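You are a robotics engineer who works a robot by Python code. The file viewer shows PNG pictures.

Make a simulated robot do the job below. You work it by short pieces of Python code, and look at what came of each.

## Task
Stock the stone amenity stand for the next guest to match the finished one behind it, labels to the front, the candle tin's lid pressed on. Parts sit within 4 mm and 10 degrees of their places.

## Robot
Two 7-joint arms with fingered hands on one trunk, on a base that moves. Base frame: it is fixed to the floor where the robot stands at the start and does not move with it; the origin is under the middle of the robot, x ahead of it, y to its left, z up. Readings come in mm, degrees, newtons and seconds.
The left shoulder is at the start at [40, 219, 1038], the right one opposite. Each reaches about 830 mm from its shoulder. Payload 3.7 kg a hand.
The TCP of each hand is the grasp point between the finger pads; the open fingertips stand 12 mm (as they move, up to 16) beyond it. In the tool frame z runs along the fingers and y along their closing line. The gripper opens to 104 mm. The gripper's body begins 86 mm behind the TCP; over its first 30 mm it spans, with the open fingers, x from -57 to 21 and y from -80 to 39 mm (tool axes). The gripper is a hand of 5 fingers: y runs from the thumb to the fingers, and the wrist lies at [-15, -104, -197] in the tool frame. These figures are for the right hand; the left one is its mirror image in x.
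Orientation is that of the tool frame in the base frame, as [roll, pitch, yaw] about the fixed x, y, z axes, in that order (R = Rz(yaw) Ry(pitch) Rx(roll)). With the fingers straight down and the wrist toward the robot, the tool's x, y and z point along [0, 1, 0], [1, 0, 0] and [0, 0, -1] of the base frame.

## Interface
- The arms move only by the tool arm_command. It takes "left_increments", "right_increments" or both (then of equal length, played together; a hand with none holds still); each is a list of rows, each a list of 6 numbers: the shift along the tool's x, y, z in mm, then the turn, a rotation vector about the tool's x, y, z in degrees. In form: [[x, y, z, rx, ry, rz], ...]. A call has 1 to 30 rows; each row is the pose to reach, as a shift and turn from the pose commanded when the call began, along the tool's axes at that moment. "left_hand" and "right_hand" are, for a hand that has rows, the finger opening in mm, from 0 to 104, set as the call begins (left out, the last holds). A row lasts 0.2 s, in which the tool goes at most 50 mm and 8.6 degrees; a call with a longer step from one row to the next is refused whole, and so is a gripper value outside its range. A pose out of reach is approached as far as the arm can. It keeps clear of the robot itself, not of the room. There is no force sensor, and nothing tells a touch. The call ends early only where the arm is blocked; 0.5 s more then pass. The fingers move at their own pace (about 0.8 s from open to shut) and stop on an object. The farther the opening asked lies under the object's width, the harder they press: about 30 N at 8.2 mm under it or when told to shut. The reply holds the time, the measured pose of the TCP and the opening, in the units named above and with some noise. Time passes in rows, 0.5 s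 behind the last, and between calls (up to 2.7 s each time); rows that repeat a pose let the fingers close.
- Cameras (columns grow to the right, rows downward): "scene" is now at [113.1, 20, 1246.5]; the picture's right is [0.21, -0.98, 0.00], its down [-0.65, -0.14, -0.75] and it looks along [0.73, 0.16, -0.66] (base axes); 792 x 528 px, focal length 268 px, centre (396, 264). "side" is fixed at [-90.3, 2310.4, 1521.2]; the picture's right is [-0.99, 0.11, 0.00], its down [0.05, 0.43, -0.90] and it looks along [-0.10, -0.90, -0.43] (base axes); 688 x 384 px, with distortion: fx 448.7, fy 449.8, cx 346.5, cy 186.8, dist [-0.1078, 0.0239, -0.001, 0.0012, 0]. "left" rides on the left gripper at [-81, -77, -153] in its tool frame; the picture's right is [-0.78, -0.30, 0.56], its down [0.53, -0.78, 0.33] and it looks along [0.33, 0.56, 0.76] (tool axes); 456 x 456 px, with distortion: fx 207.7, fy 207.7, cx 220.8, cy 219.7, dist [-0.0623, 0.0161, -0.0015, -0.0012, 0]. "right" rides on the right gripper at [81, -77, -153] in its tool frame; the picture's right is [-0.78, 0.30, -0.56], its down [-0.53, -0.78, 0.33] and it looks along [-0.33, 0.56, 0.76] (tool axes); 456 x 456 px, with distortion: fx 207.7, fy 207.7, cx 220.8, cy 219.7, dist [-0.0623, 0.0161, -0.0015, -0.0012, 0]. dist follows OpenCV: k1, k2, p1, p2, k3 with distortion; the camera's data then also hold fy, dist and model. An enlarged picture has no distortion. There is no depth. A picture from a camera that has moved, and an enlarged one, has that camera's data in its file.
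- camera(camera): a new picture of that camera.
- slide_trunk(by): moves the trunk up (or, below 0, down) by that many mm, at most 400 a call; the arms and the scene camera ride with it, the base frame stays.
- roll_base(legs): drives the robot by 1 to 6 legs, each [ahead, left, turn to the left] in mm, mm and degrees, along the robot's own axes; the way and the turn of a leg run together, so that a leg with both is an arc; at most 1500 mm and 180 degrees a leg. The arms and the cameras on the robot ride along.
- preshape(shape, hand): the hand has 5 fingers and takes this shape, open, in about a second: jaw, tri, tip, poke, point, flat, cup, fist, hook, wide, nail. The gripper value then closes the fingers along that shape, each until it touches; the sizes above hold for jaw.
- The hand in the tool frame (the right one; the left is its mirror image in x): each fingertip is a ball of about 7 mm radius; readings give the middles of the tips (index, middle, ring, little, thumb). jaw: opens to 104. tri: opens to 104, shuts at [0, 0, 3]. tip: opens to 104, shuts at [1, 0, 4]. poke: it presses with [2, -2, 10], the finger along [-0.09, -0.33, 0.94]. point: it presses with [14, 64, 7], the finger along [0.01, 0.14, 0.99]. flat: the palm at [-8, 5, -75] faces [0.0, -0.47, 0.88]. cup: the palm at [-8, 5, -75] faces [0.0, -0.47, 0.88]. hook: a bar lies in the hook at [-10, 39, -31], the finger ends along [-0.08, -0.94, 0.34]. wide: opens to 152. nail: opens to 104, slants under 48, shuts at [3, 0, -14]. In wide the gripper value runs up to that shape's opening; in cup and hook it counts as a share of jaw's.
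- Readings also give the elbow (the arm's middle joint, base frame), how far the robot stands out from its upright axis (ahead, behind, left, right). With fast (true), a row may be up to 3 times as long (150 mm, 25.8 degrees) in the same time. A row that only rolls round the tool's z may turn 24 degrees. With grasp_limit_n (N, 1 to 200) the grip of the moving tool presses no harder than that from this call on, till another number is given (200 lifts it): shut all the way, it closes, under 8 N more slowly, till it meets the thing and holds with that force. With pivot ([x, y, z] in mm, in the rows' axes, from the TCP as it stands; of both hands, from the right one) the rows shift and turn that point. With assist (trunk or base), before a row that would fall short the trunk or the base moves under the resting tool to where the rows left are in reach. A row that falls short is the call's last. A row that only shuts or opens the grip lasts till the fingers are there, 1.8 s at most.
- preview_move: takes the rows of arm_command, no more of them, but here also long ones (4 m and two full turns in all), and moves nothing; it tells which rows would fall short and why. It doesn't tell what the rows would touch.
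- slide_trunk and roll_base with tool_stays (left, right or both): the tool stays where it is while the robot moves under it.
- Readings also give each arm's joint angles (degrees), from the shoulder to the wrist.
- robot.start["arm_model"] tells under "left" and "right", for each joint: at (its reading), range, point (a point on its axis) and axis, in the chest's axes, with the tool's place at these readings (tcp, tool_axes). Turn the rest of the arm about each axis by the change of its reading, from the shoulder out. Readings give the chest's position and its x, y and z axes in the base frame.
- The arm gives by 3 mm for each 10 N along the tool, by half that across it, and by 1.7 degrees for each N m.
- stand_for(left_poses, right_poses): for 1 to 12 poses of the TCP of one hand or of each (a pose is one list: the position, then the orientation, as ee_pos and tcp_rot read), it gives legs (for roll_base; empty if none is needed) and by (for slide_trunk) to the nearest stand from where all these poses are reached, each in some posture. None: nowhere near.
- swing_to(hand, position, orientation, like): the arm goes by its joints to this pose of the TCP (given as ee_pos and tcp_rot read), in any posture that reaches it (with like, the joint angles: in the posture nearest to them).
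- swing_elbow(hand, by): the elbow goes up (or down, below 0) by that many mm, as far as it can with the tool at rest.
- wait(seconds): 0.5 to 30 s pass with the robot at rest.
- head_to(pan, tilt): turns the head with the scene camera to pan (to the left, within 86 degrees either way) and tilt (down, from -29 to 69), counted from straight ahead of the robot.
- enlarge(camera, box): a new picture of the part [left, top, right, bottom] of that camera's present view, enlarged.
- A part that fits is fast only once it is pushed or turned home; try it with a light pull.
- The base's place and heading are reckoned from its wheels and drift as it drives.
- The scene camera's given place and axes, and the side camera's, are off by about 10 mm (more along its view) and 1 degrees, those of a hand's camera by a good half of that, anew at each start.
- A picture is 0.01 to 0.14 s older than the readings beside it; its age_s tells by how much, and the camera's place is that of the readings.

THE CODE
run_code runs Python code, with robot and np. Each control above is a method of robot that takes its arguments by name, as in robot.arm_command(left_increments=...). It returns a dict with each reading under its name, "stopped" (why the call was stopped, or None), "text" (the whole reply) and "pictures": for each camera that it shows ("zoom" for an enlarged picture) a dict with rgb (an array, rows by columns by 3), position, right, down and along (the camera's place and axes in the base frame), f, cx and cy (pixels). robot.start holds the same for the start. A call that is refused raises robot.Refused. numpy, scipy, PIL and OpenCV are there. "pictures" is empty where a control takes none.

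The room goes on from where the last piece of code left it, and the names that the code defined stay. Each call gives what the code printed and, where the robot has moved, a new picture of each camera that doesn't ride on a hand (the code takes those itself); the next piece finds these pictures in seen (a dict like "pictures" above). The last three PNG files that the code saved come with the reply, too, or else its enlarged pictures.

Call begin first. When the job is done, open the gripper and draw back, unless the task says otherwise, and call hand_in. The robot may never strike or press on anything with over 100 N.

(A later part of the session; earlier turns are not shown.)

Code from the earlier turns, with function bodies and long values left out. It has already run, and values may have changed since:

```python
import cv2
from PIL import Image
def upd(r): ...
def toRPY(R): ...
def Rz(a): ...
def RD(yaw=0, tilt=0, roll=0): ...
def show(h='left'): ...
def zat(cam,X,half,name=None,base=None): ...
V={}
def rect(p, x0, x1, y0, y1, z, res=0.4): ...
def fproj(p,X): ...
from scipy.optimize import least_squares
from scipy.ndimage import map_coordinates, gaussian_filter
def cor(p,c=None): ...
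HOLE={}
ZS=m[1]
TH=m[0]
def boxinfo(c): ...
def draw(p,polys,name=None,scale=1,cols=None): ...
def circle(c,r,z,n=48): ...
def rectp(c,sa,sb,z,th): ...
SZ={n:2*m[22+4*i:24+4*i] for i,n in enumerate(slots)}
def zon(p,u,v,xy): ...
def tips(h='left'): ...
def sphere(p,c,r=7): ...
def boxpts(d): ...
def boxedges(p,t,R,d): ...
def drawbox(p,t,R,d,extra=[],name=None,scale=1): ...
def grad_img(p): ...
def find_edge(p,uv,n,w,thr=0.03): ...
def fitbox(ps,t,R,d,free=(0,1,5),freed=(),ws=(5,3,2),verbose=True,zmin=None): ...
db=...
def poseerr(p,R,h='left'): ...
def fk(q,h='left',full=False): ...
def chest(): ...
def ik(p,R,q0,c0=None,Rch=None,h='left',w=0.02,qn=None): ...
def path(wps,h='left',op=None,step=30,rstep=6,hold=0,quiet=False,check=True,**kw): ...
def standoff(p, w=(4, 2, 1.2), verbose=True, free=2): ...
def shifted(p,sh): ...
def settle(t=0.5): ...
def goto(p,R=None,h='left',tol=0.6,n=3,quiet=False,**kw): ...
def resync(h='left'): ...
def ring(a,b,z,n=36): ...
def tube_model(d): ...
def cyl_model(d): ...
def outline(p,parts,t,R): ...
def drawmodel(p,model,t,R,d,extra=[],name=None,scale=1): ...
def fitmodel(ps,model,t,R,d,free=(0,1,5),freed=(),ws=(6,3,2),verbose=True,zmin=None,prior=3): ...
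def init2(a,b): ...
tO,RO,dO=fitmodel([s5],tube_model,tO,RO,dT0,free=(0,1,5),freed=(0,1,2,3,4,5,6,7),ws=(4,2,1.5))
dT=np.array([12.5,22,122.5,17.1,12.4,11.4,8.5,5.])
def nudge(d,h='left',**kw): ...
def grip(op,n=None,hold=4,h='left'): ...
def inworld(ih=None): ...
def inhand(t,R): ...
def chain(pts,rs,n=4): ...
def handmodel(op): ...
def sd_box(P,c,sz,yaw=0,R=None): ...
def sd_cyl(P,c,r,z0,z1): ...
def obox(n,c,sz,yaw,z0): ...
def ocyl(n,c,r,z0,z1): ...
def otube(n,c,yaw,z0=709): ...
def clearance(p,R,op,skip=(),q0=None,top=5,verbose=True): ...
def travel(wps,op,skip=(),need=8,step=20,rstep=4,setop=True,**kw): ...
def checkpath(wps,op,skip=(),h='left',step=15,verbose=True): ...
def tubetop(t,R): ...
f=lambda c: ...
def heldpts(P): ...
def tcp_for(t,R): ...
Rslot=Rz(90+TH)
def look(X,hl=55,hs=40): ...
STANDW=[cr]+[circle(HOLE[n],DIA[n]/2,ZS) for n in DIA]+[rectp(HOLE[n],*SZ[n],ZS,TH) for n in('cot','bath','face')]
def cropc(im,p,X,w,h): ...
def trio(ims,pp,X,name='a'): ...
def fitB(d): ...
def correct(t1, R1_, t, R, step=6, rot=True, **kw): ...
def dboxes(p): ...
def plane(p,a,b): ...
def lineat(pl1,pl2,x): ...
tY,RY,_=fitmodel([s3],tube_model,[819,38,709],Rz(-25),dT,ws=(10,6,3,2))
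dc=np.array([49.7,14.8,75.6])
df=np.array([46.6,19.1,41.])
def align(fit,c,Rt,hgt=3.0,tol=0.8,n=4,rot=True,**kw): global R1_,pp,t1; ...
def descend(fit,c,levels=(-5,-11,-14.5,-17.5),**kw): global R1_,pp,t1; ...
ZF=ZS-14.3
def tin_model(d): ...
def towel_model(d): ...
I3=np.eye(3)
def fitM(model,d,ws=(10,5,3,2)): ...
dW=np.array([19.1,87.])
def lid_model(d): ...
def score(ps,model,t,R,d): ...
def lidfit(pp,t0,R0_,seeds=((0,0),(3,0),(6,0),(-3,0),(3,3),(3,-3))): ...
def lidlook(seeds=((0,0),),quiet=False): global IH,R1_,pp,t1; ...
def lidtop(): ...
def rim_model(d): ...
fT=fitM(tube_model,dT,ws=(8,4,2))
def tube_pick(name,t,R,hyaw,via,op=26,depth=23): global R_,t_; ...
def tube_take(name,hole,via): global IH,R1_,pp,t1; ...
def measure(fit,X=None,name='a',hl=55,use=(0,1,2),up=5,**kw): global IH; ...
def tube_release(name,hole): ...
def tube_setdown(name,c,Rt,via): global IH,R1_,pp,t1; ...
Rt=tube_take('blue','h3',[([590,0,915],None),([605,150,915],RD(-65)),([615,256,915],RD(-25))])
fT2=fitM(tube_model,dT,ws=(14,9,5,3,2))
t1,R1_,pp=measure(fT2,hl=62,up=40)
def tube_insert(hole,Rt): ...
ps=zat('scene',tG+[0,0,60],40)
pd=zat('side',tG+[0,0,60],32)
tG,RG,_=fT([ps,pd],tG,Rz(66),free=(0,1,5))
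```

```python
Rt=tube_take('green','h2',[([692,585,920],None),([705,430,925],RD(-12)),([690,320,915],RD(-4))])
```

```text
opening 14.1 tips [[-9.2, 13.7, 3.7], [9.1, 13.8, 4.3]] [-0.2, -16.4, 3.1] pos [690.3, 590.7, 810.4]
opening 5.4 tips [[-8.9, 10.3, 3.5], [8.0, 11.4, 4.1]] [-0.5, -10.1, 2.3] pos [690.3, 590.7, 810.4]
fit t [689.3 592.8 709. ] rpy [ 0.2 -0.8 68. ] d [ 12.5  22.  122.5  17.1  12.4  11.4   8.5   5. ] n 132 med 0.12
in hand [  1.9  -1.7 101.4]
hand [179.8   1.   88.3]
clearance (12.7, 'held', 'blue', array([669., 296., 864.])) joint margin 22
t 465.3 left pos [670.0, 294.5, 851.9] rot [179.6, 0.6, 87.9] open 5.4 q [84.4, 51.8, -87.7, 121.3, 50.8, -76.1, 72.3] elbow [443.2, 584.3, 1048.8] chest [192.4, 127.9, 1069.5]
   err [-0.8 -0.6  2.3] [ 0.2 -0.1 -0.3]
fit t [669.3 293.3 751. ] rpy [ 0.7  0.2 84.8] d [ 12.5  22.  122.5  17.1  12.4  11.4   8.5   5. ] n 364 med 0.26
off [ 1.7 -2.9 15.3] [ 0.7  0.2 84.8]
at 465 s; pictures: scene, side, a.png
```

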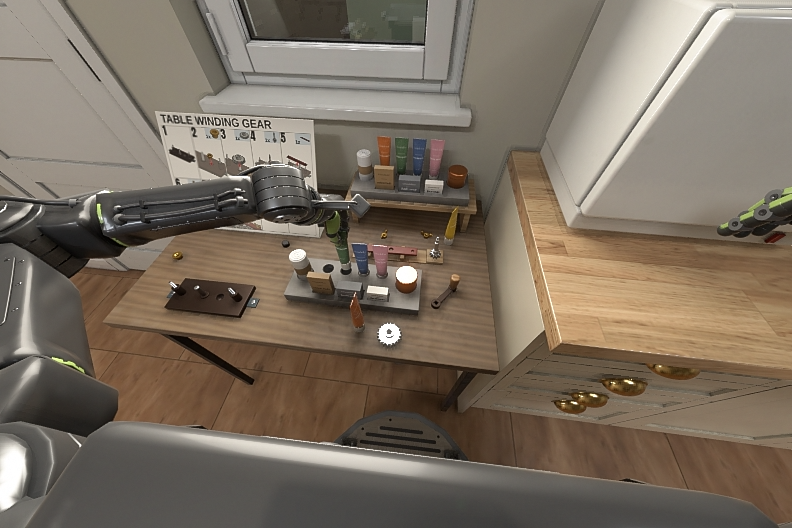

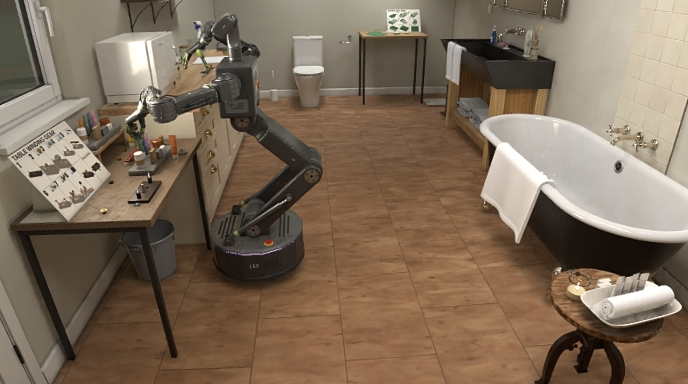

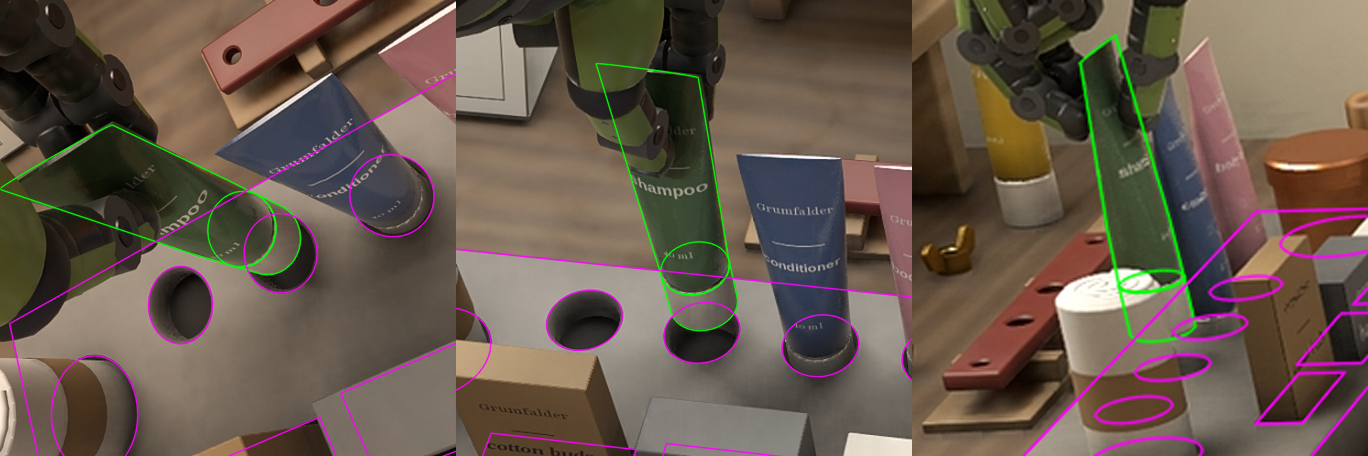

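```python
tube_insert('h2',Rt)
```

```text
hover off [-1.8  0.1  3.9] rpy [ 0.4 -0.1 89.8]
  hover off [ 0.4 -0.1  1.6] rpy [ 0.5 -0.3 90.1]
  aim -3.5 off [ 0.3  0.6 -2.7] rpy [ 0.4 -0.7 89.6] tcp z 831.2 cmd 830.3 in hand [ 1.1 -2.7 98.2] open 6.0
  aim -10 off [ -0.2   0.7 -11.8] rpy [ 0.8 -0.2 89.8] tcp z 823.1 cmd 823.0 in hand [ 1.4 -1.7 99.2] open 6.0
  aim -14.8 off [  0.6   1.2 -14. ] rpy [ 0.2 -1.  89.8] tcp z 821.4 cmd 820.0 in hand [ 2.7 -1.3 99.7] open 6.1
at 470 s; pictures: scene, side, a.png
```

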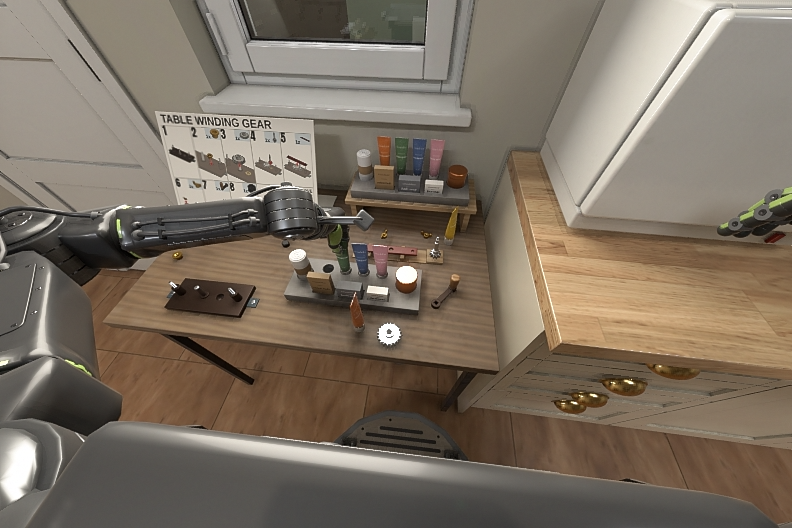

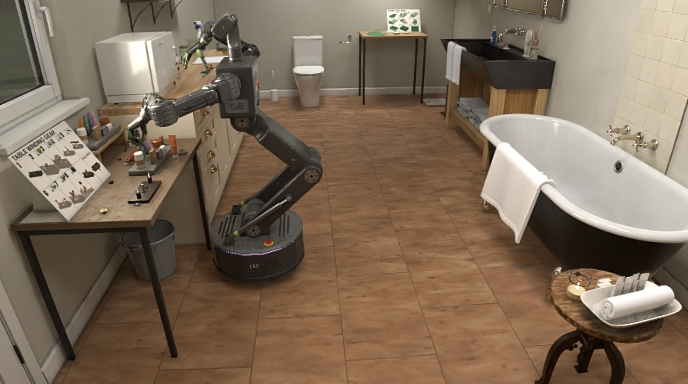

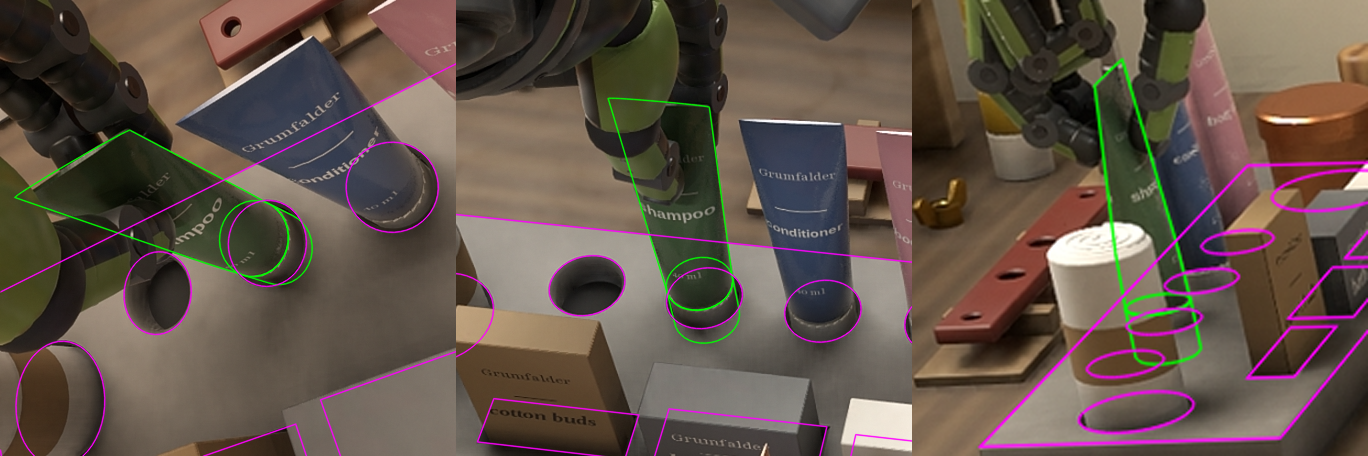

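```python
nudge([0,0,1]); tube_release('green','h2')
upd(robot.slide_trunk(by=55)); resync(); resync('right'); show()
tube_pick('orange',tO,RO,-96.1,[([600,270,925],RD(-55))])
```

```text
opening 10.3 tips [[-8.8, 12.7, 5.0], [9.3, 13.6, 3.9]] [0.3, -13.7, 3.1] pos [668.1, 295.9, 821.8]
opening 22.3 tips [[-9.7, 18.6, 4.0], [9.3, 19.3, 4.3]] [0.4, -20.6, 2.8] pos [668.1, 295.9, 821.7]
green off [ -0.4   0.3 -15.2] [ 0.2  0.1 92.5]
t 476.4 left pos [667.9, 298.5, 937.3] rot [179.3, 0.5, 91.6] open 22.3 q [88.1, 51.4, -85.7, 122.3, 54.5, -81.5, 74.6] elbow [447.8, 582.7, 1120.6] chest [192.6, 127.6, 1123.6]
clearance (17.4, 'index', 'orange', array([532., 239., 856.])) joint margin 18
t 482.5 left pos [532.2, 238.3, 856.5] rot [-179.9, -0.3, -6.1] open 24.1 q [75.5, 56.4, -87.6, 121.9, 99.4, -54.6, -37.6] elbow [419.4, 600.5, 1079.2] chest [191.8, 128.9, 1125.5]
   err [-0.1 -0.9  0. ] [ 0.1 -0.3  0. ]
fit t [532.9 239.8 709. ] rpy [ 0.   0.  -6.3] d [ 12.5  22.  122.5  17.1  12.4  11.4   8.5   5. ] n 141 med 0.12
clearance (57.3, 'middle', 'bath', array([533., 240., 808.])) joint margin 23
t 485.9 left pos [531.7, 238.5, 809.7] rot [179.9, 0.1, -6.3] open 24.1 q [71.7, 55.0, -91.8, 118.4, 96.5, -50.0, -41.4] elbow [420.2, 597.5, 1061.6] chest [191.5, 127.9, 1123.0]
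   left to go [ 0.9  1.  -1.2] [0.09, -0.11, 0.2] iters 1 off [-0.6  0.7  0.6]
fit t [531.  239.9 709. ] rpy [ 0.  0. -7.] d [ 12.5  22.  122.5  17.1  12.4  11.4   8.5   5. ] n 137 med 0.17
in hand [ -0.6  -1.5 100.7] top [-0.8 -1.3  0.7]
at 486 s; pictures: scene, side, a.png
```

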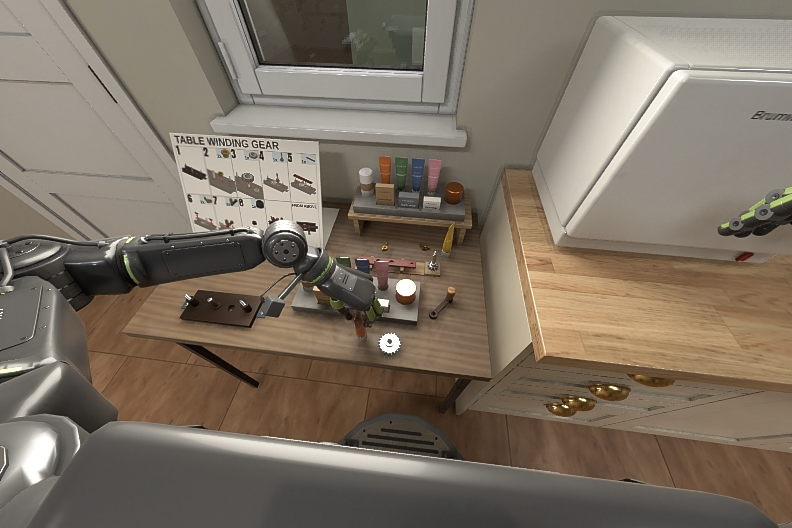

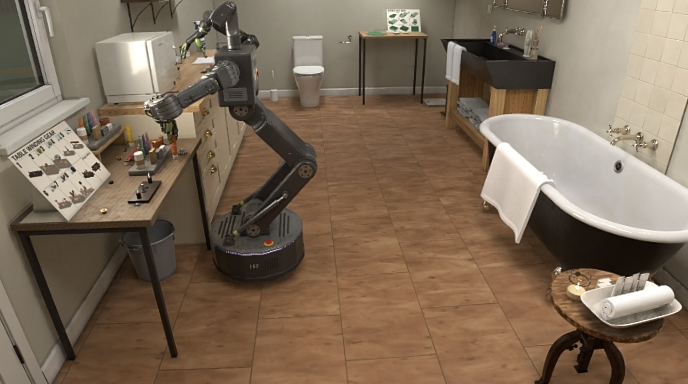

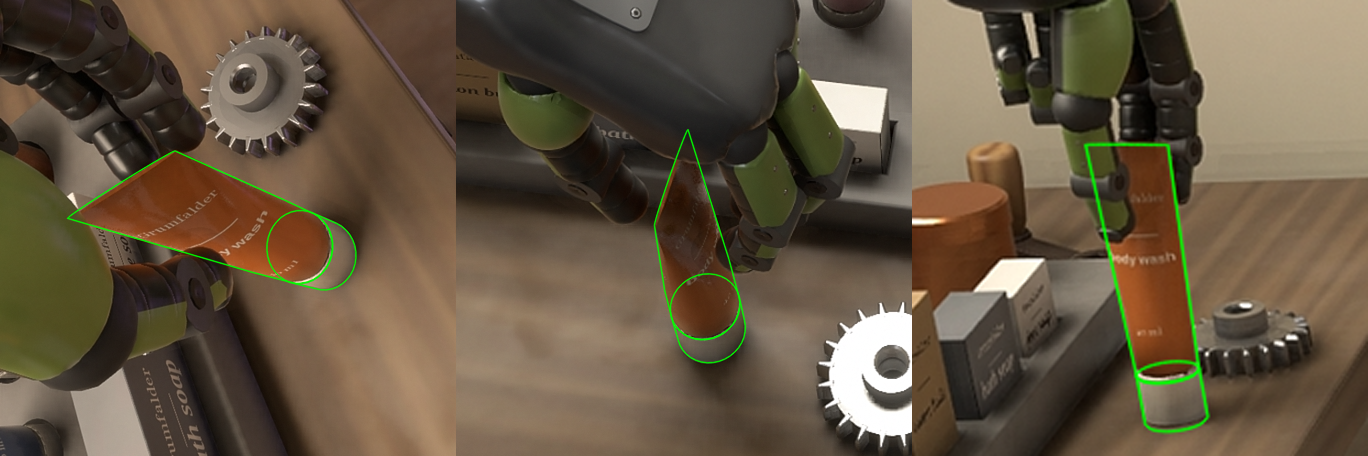

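```python
Rt=tube_take('orange','h1',[([535,242,935],None),([615,343,935],RD(-45)),([668,344,930],RD(-5))])
```

```text
opening 14.1 tips [[-8.8, 14.1, 4.2], [9.0, 15.1, 3.7]] [-0.2, -15.0, 3.3] pos [531.6, 239.2, 808.5]
opening 4.7 tips [[-8.5, 10.3, 3.7], [8.7, 10.0, 4.2]] [0.1, -11.0, 3.0] pos [531.5, 239.2, 808.5]
fit t [532.8 239.6 709. ] rpy [-0.   0.4 -7.6] d [ 12.5  22.  122.5  17.1  12.4  11.4   8.5   5. ] n 133 med 0.09
in hand [ 1.6 -0.7 99.5]
hand [179.9  -0.2  89.6]
clearance (11.4, 'index', 'green', array([670., 340., 847.])) joint margin 21
t 496.4 left pos [669.4, 339.3, 847.7] rot [-180.0, -0.2, 89.3] open 5.0 q [80.3, 57.8, -93.9, 119.8, 44.0, -67.5, 72.1] elbow [416.0, 605.3, 1089.4] chest [192.9, 128.6, 1122.0]
   err [ 0.5 -1.6 -0.1] [-0.1 -0.2 -0.1]
fit t [670.2 339.  748.3] rpy [-0.6  0.1 85.4] d [ 12.5  22.  122.5  17.1  12.4  11.4   8.5   5. ] n 349 med 0.21
off [ 1.2 -3.2 12.6] [-0.6  0.1 85.4]
at 496 s; pictures: scene, side, a.png
```

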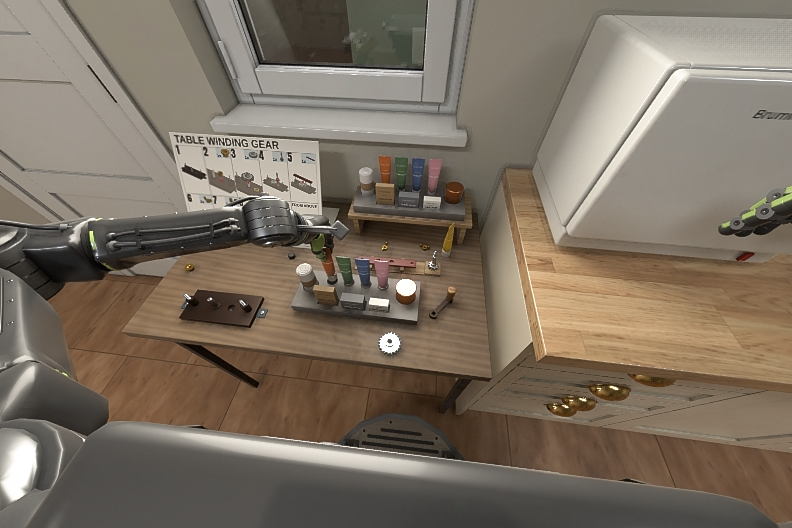

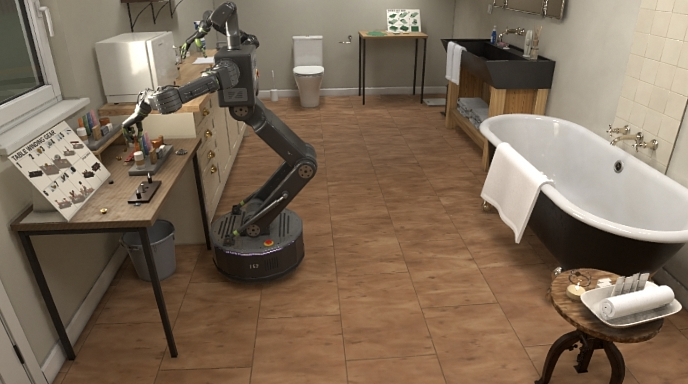

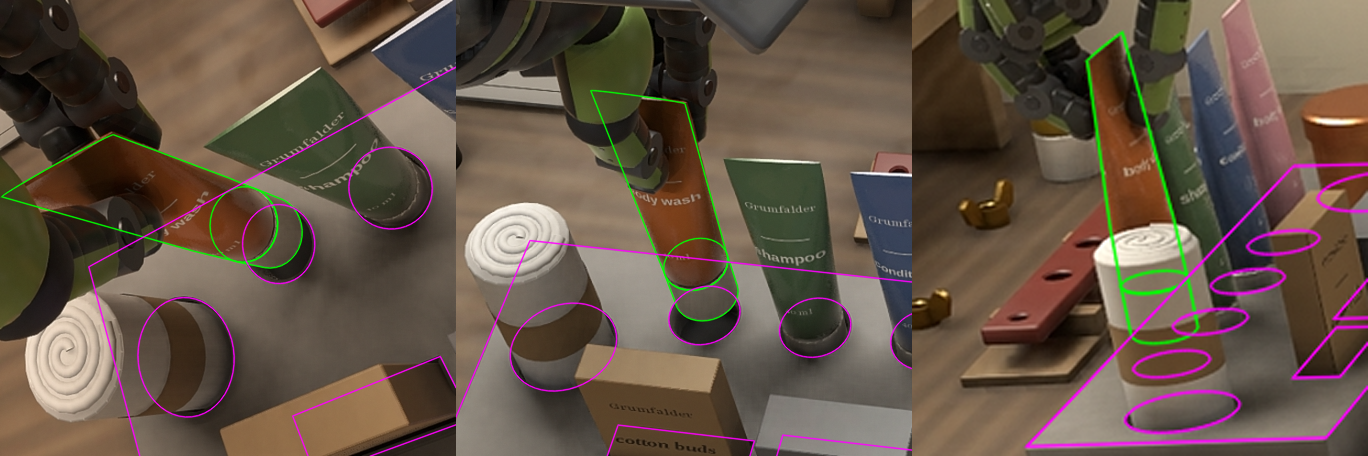

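```python
R1_=Rz(1.6)@R1_
tube_insert('h1',Rt)
```

```text
hover off [0.6 0.5 3.4] rpy [ 0.2  0.1 87.6]
  hover off [0.3 0.2 2.3] rpy [-0.1 -0.  86.4]
  aim -3.5 off [ 0.4  1.  -3.4] rpy [-0.3 -0.9 86.4] tcp z 831.9 cmd 831.0 in hand [ 0.5  1.3 99.6] open 4.6
  aim -10 off [  0.3   0.7 -11.5] rpy [-0.5 -0.9 87. ] tcp z 824.8 cmd 824.3 in hand [  0.8   2.4 100.6] open 4.6
  aim -14.8 off [  0.    0.7 -12.9] rpy [ 0.4 -0.9 84.7] tcp z 823.7 cmd 821.0 in hand [  0.1  -0.3 100.9] open 4.6
at 501 s; pictures: scene, side, a.png
```

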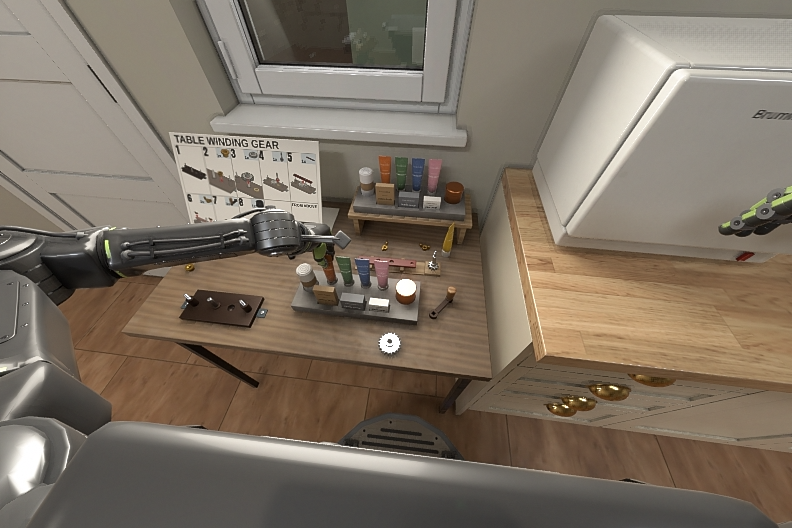

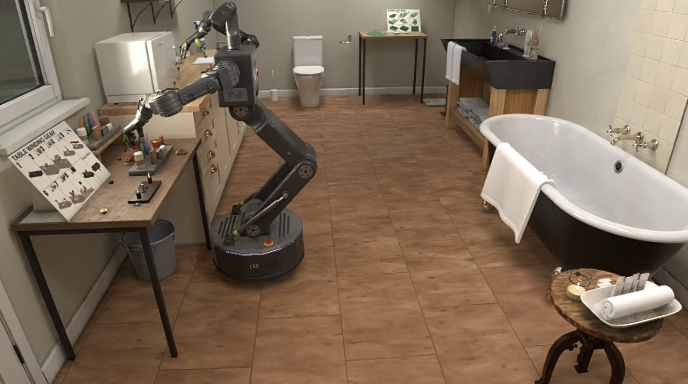

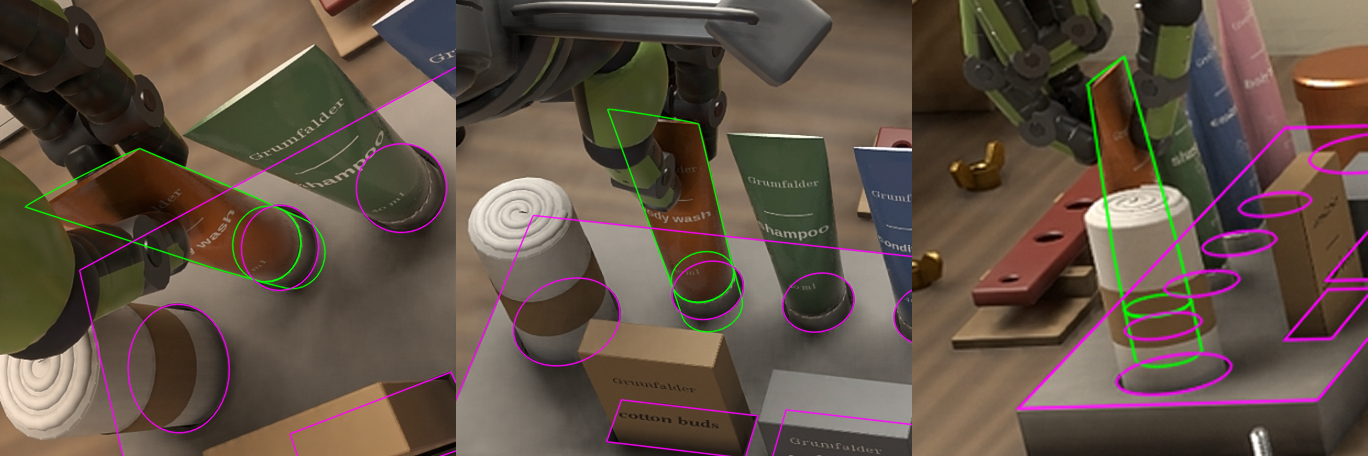

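```python
nudge([0,0,1]); tube_release('orange','h1')
travel([([660,380,950],RD(-20)),([690,420,960],RD(-60))],24); settle()
F={}
F['h']=[zat('left',[655,350,790],60),zat('left',[650,220,790],60)]
F['h']=[shifted(p,standoff(p)) for p in F['h']]
travel([([600,520,990],RD(-40))],24); settle()
F['s']=[zat('scene',[645,335,770],44),zat('scene',[640,195,770],44)]; F['d']=zat('side',[640,270,780],32)
for p in F['s']: standoff(p)
for n,h,i in(('orange','h1',0),('green','h2',0),('blue','h3',1),('pink','h4',1)):
    t,R,_=fitmodel([F['s'][i]],tube_model,np.r_[HOLE[h],ZF],Rslot,dT,free=(0,1,5),zmin=ZS+1,ws=(8,4,2,1.5),verbose=False,prior=8)
    t2,R2_,_=fitmodel([F['s'][i],F['h'][i]],tube_model,t,R,dT,free=range(6),zmin=ZS+1,ws=(4,2,1.5),verbose=False,prior=8)
    print(n,'off',t[:2]-HOLE[h],'turn',round(toRPY(R)[2]-90-TH,1),'| 2 views',t2-np.r_[HOLE[h],ZF],toRPY(R2_)-[0,0,90+TH])
for n,d,i in(('cot',dc,0),('bath',db,0),('face',df,1)):
    t,R,_=fitbox([F['s'][i],F['d']],np.r_[HOLE[n],ZF],Rslot,d,free=range(6),zmin=ZS+1,verbose=False); print(n,t-np.r_[HOLE[n],ZF],toRPY(R)-[0,0,90+TH])
t,R,_=fitmodel([F['s'][0],F['d']],towel_model,np.r_[HOLE['tw'],ZF],I3,dW,free=range(5),zmin=ZS+1,verbose=False); print('towel',t-np.r_[HOLE['tw'],ZF],toRPY(R))
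tl,_,_=lidtop(); print('tin',tl[:2]-HOLE['tin'])
fT([zat('scene',tY+[0,0,60],40)],tY,RY,free=(0,1,5))
zat('scene',[760,200,790],95,'a'); Image.fromarray(F['d']['rgb']).save('b.png'); zat('scene',[645,268,775],56,'c');
```

```text
opening 10.5 tips [[-8.9, 13.0, 4.7], [9.1, 14.3, 3.5]] [0.2, -13.6, 3.2] pos [668.1, 341.0, 822.8]
opening 20.7 tips [[-9.0, 18.4, 4.1], [8.7, 18.6, 3.9]] [0.3, -19.8, 3.4] pos [668.1, 340.9, 822.8]
orange off [  0.6   0.5 -14.9] [-0.3 -0.4 87.8]
clearance (40.2, 'index', 'orange', array([667., 347., 895.])) joint margin 22
t 510.7 left pos [689.5, 420.6, 960.4] rot [-179.9, 0.0, 29.9] open 20.7 q [87.5, 65.9, -80.1, 92.0, 110.5, -67.2, -36.9] elbow [380.1, 629.4, 1120.5] chest [191.5, 129.1, 1123.5]
   err [-0.5  0.6  0.4] [ 0.1  0.1 -0.1]
left stand shift [-0.78, -0.38, 0.0] n 113 med 0.13
left stand shift [-0.58, -0.39, 0.0] n 78 med 0.16
clearance (117.3, 'index', 'orange', array([681., 430., 963.])) joint margin 37
t 513.8 left pos [600.5, 520.1, 990.0] rot [-179.9, -0.1, 49.9] open 20.7 q [88.4, 90.5, -76.3, 107.3, 108.1, -67.4, -24.2] elbow [250.5, 665.4, 1127.1] chest [191.3, 129.9, 1123.9]
   err [0.5 0.1 0. ] [ 0.1  0.  -0.1]
scene stand shift [0.24, 0.09, 0.0] n 143 med 0.1
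scene stand shift [0.28, 0.06, 0.0] n 142 med 0.11
orange off [ 0.2 -0.1] turn 1.2 | 2 views [-0.4 -0.1 -1.5] [ 0.3 -0.1  0.5]
green off [-0.9 -0.1] turn 6.2 | 2 views [-0.1  0.5 -1.5] [ 0.1 -0.1  6.1]
blue off [0.4 0.2] turn 9.5 | 2 views [ 0.6  0.1 -0.7] [-0.3  0.3  5.1]
pink off [0.1 0.1] turn 6.5 | 2 views [ 1.  -0.1 -0.9] [-0.5  0.4  2.2]
cot [ 0.2 -0.6  0.1] [ 0.1 -0.   0.2]
bath [-2.8 -0.9  0.3] [ 1.9  1.4 -1. ]
face [0.5 0.2 1.3] [-0.5  0.3 -0.5]
towel [-0.1 -0.5 -0.4] [-0.1  0.3 -0. ]
lid [640.5 142.6 766. ] top above stand 42.02 tilt [-0.1 -0.6  0. ]
tin [-0.  -0.3]
fit t [813.4  35.  709. ] rpy [  0.    0.  -30.2] d [ 12.5  22.  122.5  17.1  12.4  11.4   8.5   5. ] n 146 med 0.22
at 514 s; pictures: scene, side, a.png, b.png, c.png
```

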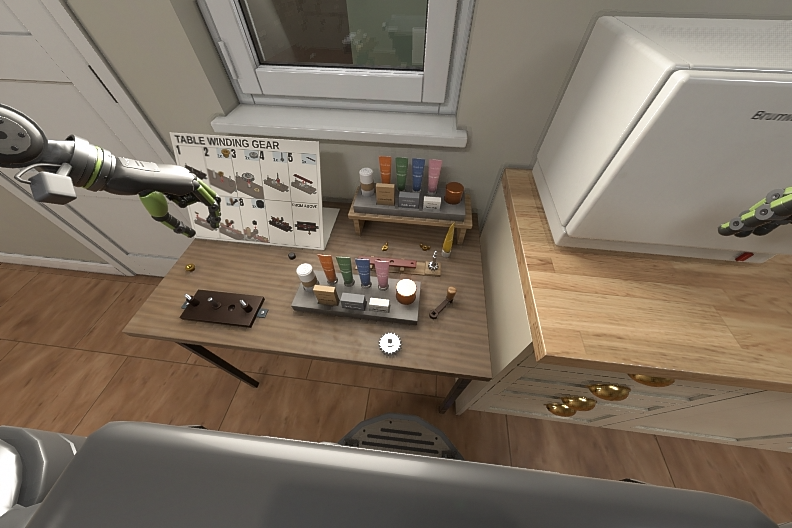

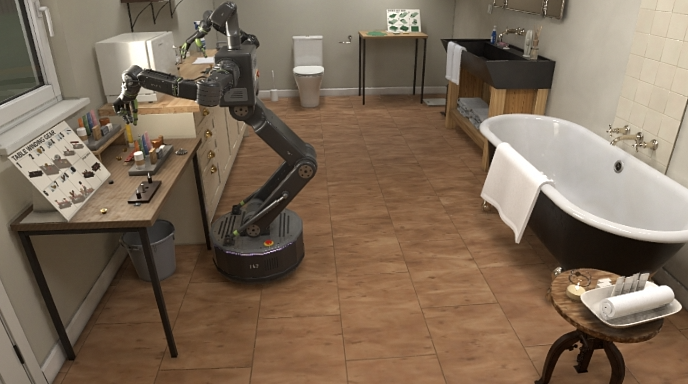

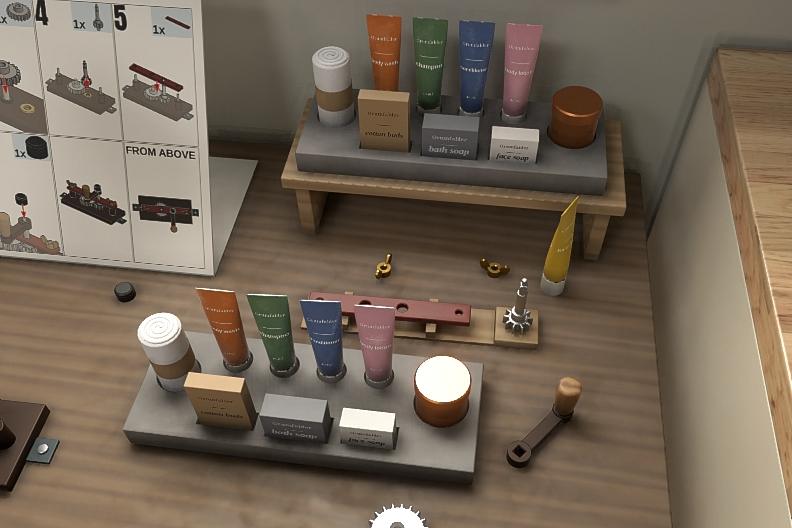

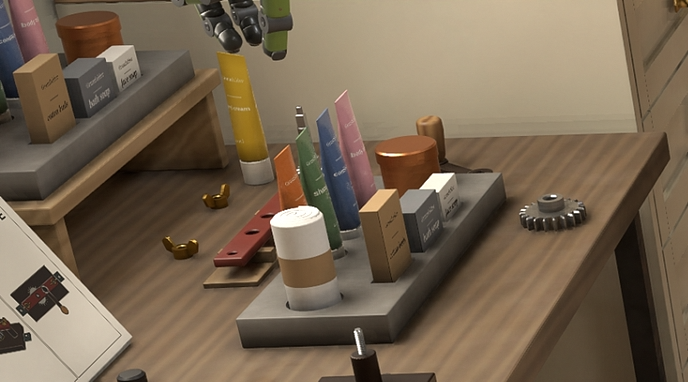

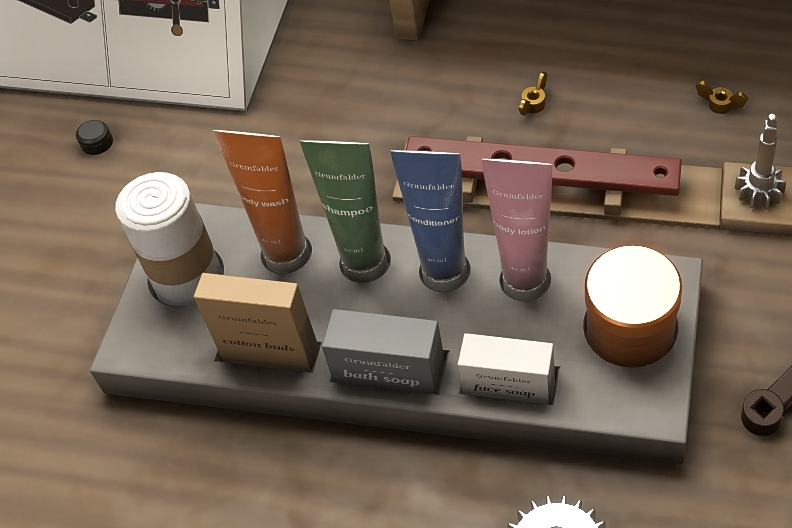

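```python
def crimp(p,c,ztop=ZF+122.0):
    q=cor(p); bs=np.linspace(-14,14,29); As=np.arange(-7,7.01,0.1); Rl=Rz(TH)[:2,:2]; g=gaussian_filter(p['rgb'].astype(float).min(2),0.6); pts=[]
    for b_ in bs:
        P=np.c_[np.c_[As,np.full(len(As),b_)]@Rl.T+c,np.full(len(As),ztop)]; uv=fproj(q,P)
        pr=map_coordinates(g,[uv[:,1],uv[:,0]],order=1); w=np.clip(pr-(pr.max()+np.median(pr))/2,0,None)
        k=np.argmax(pr); w[np.abs(As-As[k])>1.5]=0; pts.append((b_,(w*As).sum()/w.sum()))
    pts=np.array(pts); so=least_squares(lambda x:(x[0]*pts[:,0]+x[1]-pts[:,1])/0.1,np.polyfit(*pts.T,1),loss='cauchy')
    return round(-np.degrees(np.arctan(so.x[0])),1),round(so.x[1],1),round(float(np.median(np.abs(so.fun)))*.1,2)
def crimps():
    for n,h in(('orange','h1'),('green','h2'),('blue','h3'),('pink','h4')):
        print(n,crimp(zat('scene',np.r_[HOLE[h],843],22),HOLE[h]))
crimps()
pz=zat('scene',[667,273,843],40)
im1=rect(cor(pz),650,685,175,370,ZF+122,0.15)
pz2=zat('scene',[603,270,770],40); im2=rect(cor(pz2),580,625,175,370,ZF+49.7,0.15)
def px(P,x1,y1,res): return np.round(np.c_[(y1-P[:,1])/res,(x1-P[:,0])/res]).astype(np.int32)
for h in('h1','h2','h3','h4'): cv2.polylines(im1,[px(rectp(HOLE[h],8,36,0,TH),685,370,.15)],False,(0,255,0),1)
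cv2.polylines(im2,[px(rectp(HOLE['bath'],*SZ['bath'],0,TH),625,370,.15)],False,(0,255,0),1)
Image.fromarray(np.vstack([im1,im2])).save('a.png')
```

```text
orange (np.float64(0.4), np.float64(-0.8), 0.02)
green (np.float64(4.3), np.float64(-0.6), 0.03)
blue (np.float64(4.2), np.float64(-0.9), 0.03)
pink (np.float64(2.1), np.float64(-0.9), 0.03)
at 514 s; pictures: a.png
```

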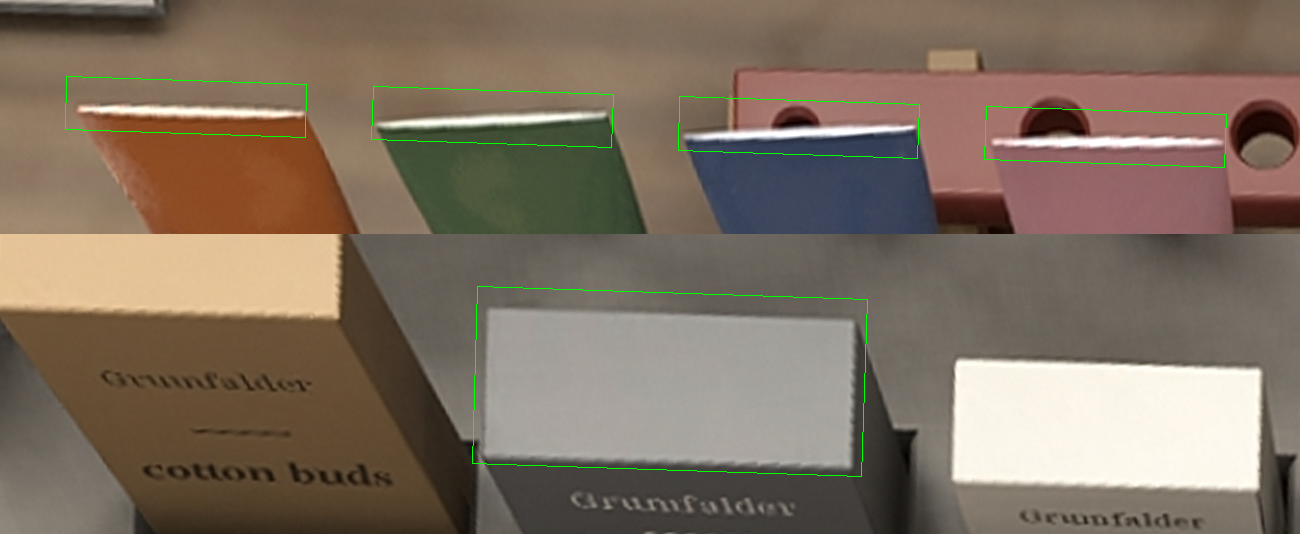

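```python
grip(104,200,hold=4)
upd(robot.slide_trunk(by=50)); settle(2.0); show()
now=zat('scene',[700,330,740],130)
old=V['s_0']; sb_old=[V[k] for k in('s_0','s_1','s_2','s_3','s_4','s_5')]
a_=np.maximum.reduce([rect(cor(p),480,860,-60,560,715,0.9) for p in sb_old]); b_=rect(cor(now),480,860,-60,560,715,0.9)
Image.fromarray(np.hstack([a_,b_])).save('a.png'); crimps(); lidtop(); zat('scene',[760,200,790],85,'b');
```

```text
opening 98.1 tips [[-8.5, 58.9, 3.6], [7.0, 58.7, 4.1]] [-0.9, -58.9, 1.8] pos [600.2, 520.3, 990.5]
t 523.4 left pos [600.7, 521.7, 1039.2] rot [-179.9, -0.1, 49.9] open 98.1 q [88.8, 90.5, -76.7, 107.2, 108.1, -67.4, -24.2] elbow [251.0, 664.0, 1177.4] chest [190.7, 128.6, 1173.3]
orange (np.float64(0.4), np.float64(-0.8), 0.03)
green (np.float64(4.2), np.float64(-0.6), 0.02)
blue (np.float64(4.3), np.float64(-0.9), 0.03)
pink (np.float64(2.0), np.float64(-0.9), 0.02)
lid [640.5 142.5 766. ] top above stand 42.0 tilt [-0.2 -0.5  0. ]
at 523 s; pictures: scene, side, a.png, b.png
```

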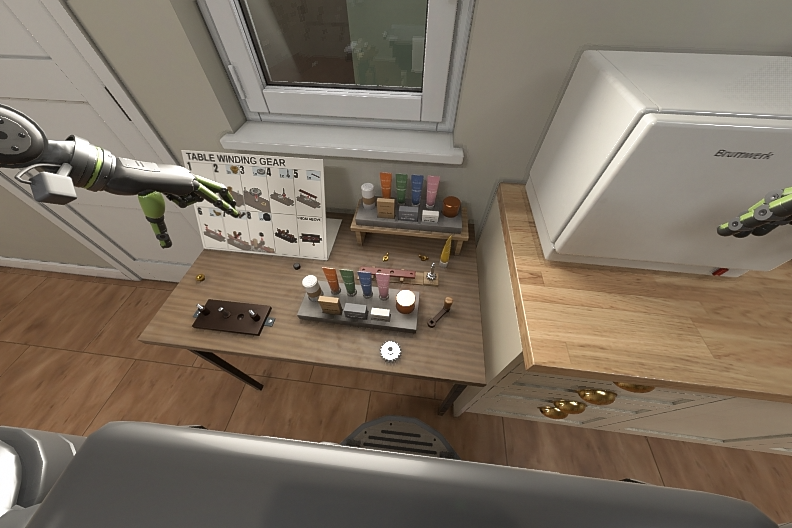

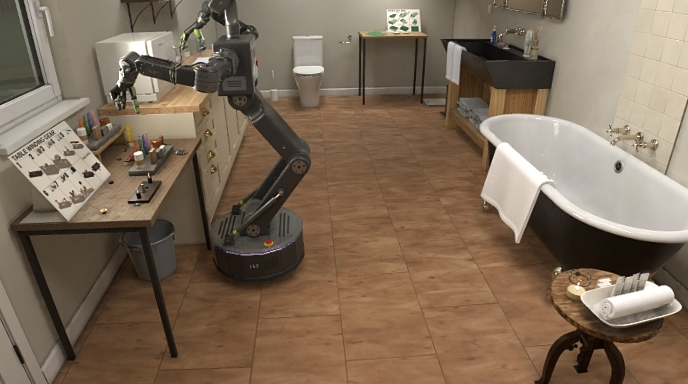

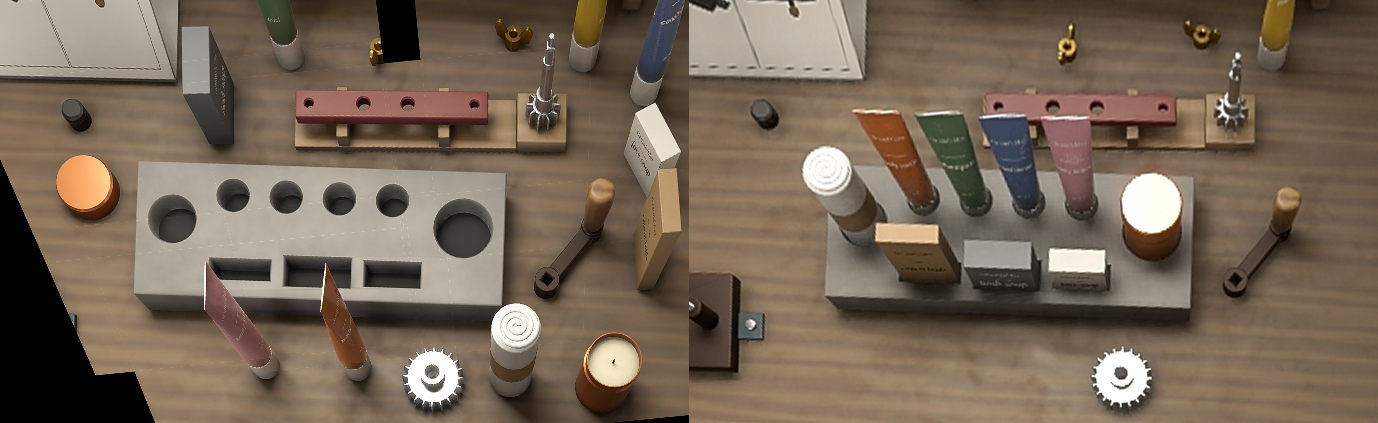

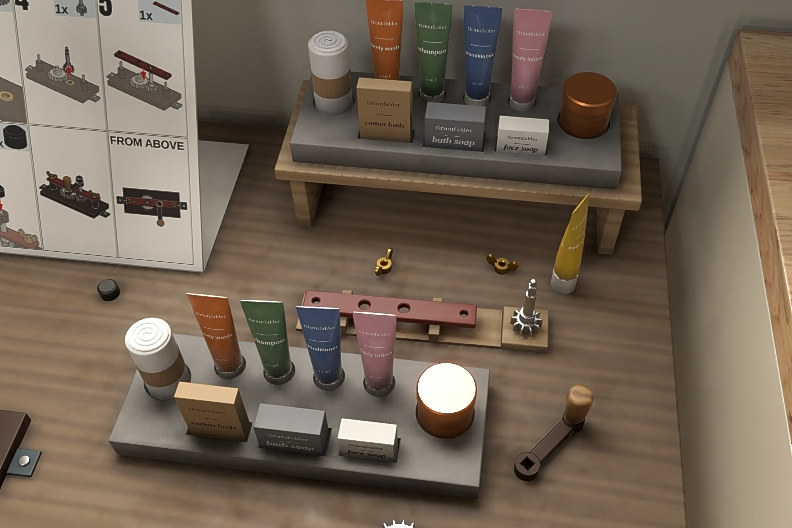

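Request:
hand_in()

```text
Handed in.
```

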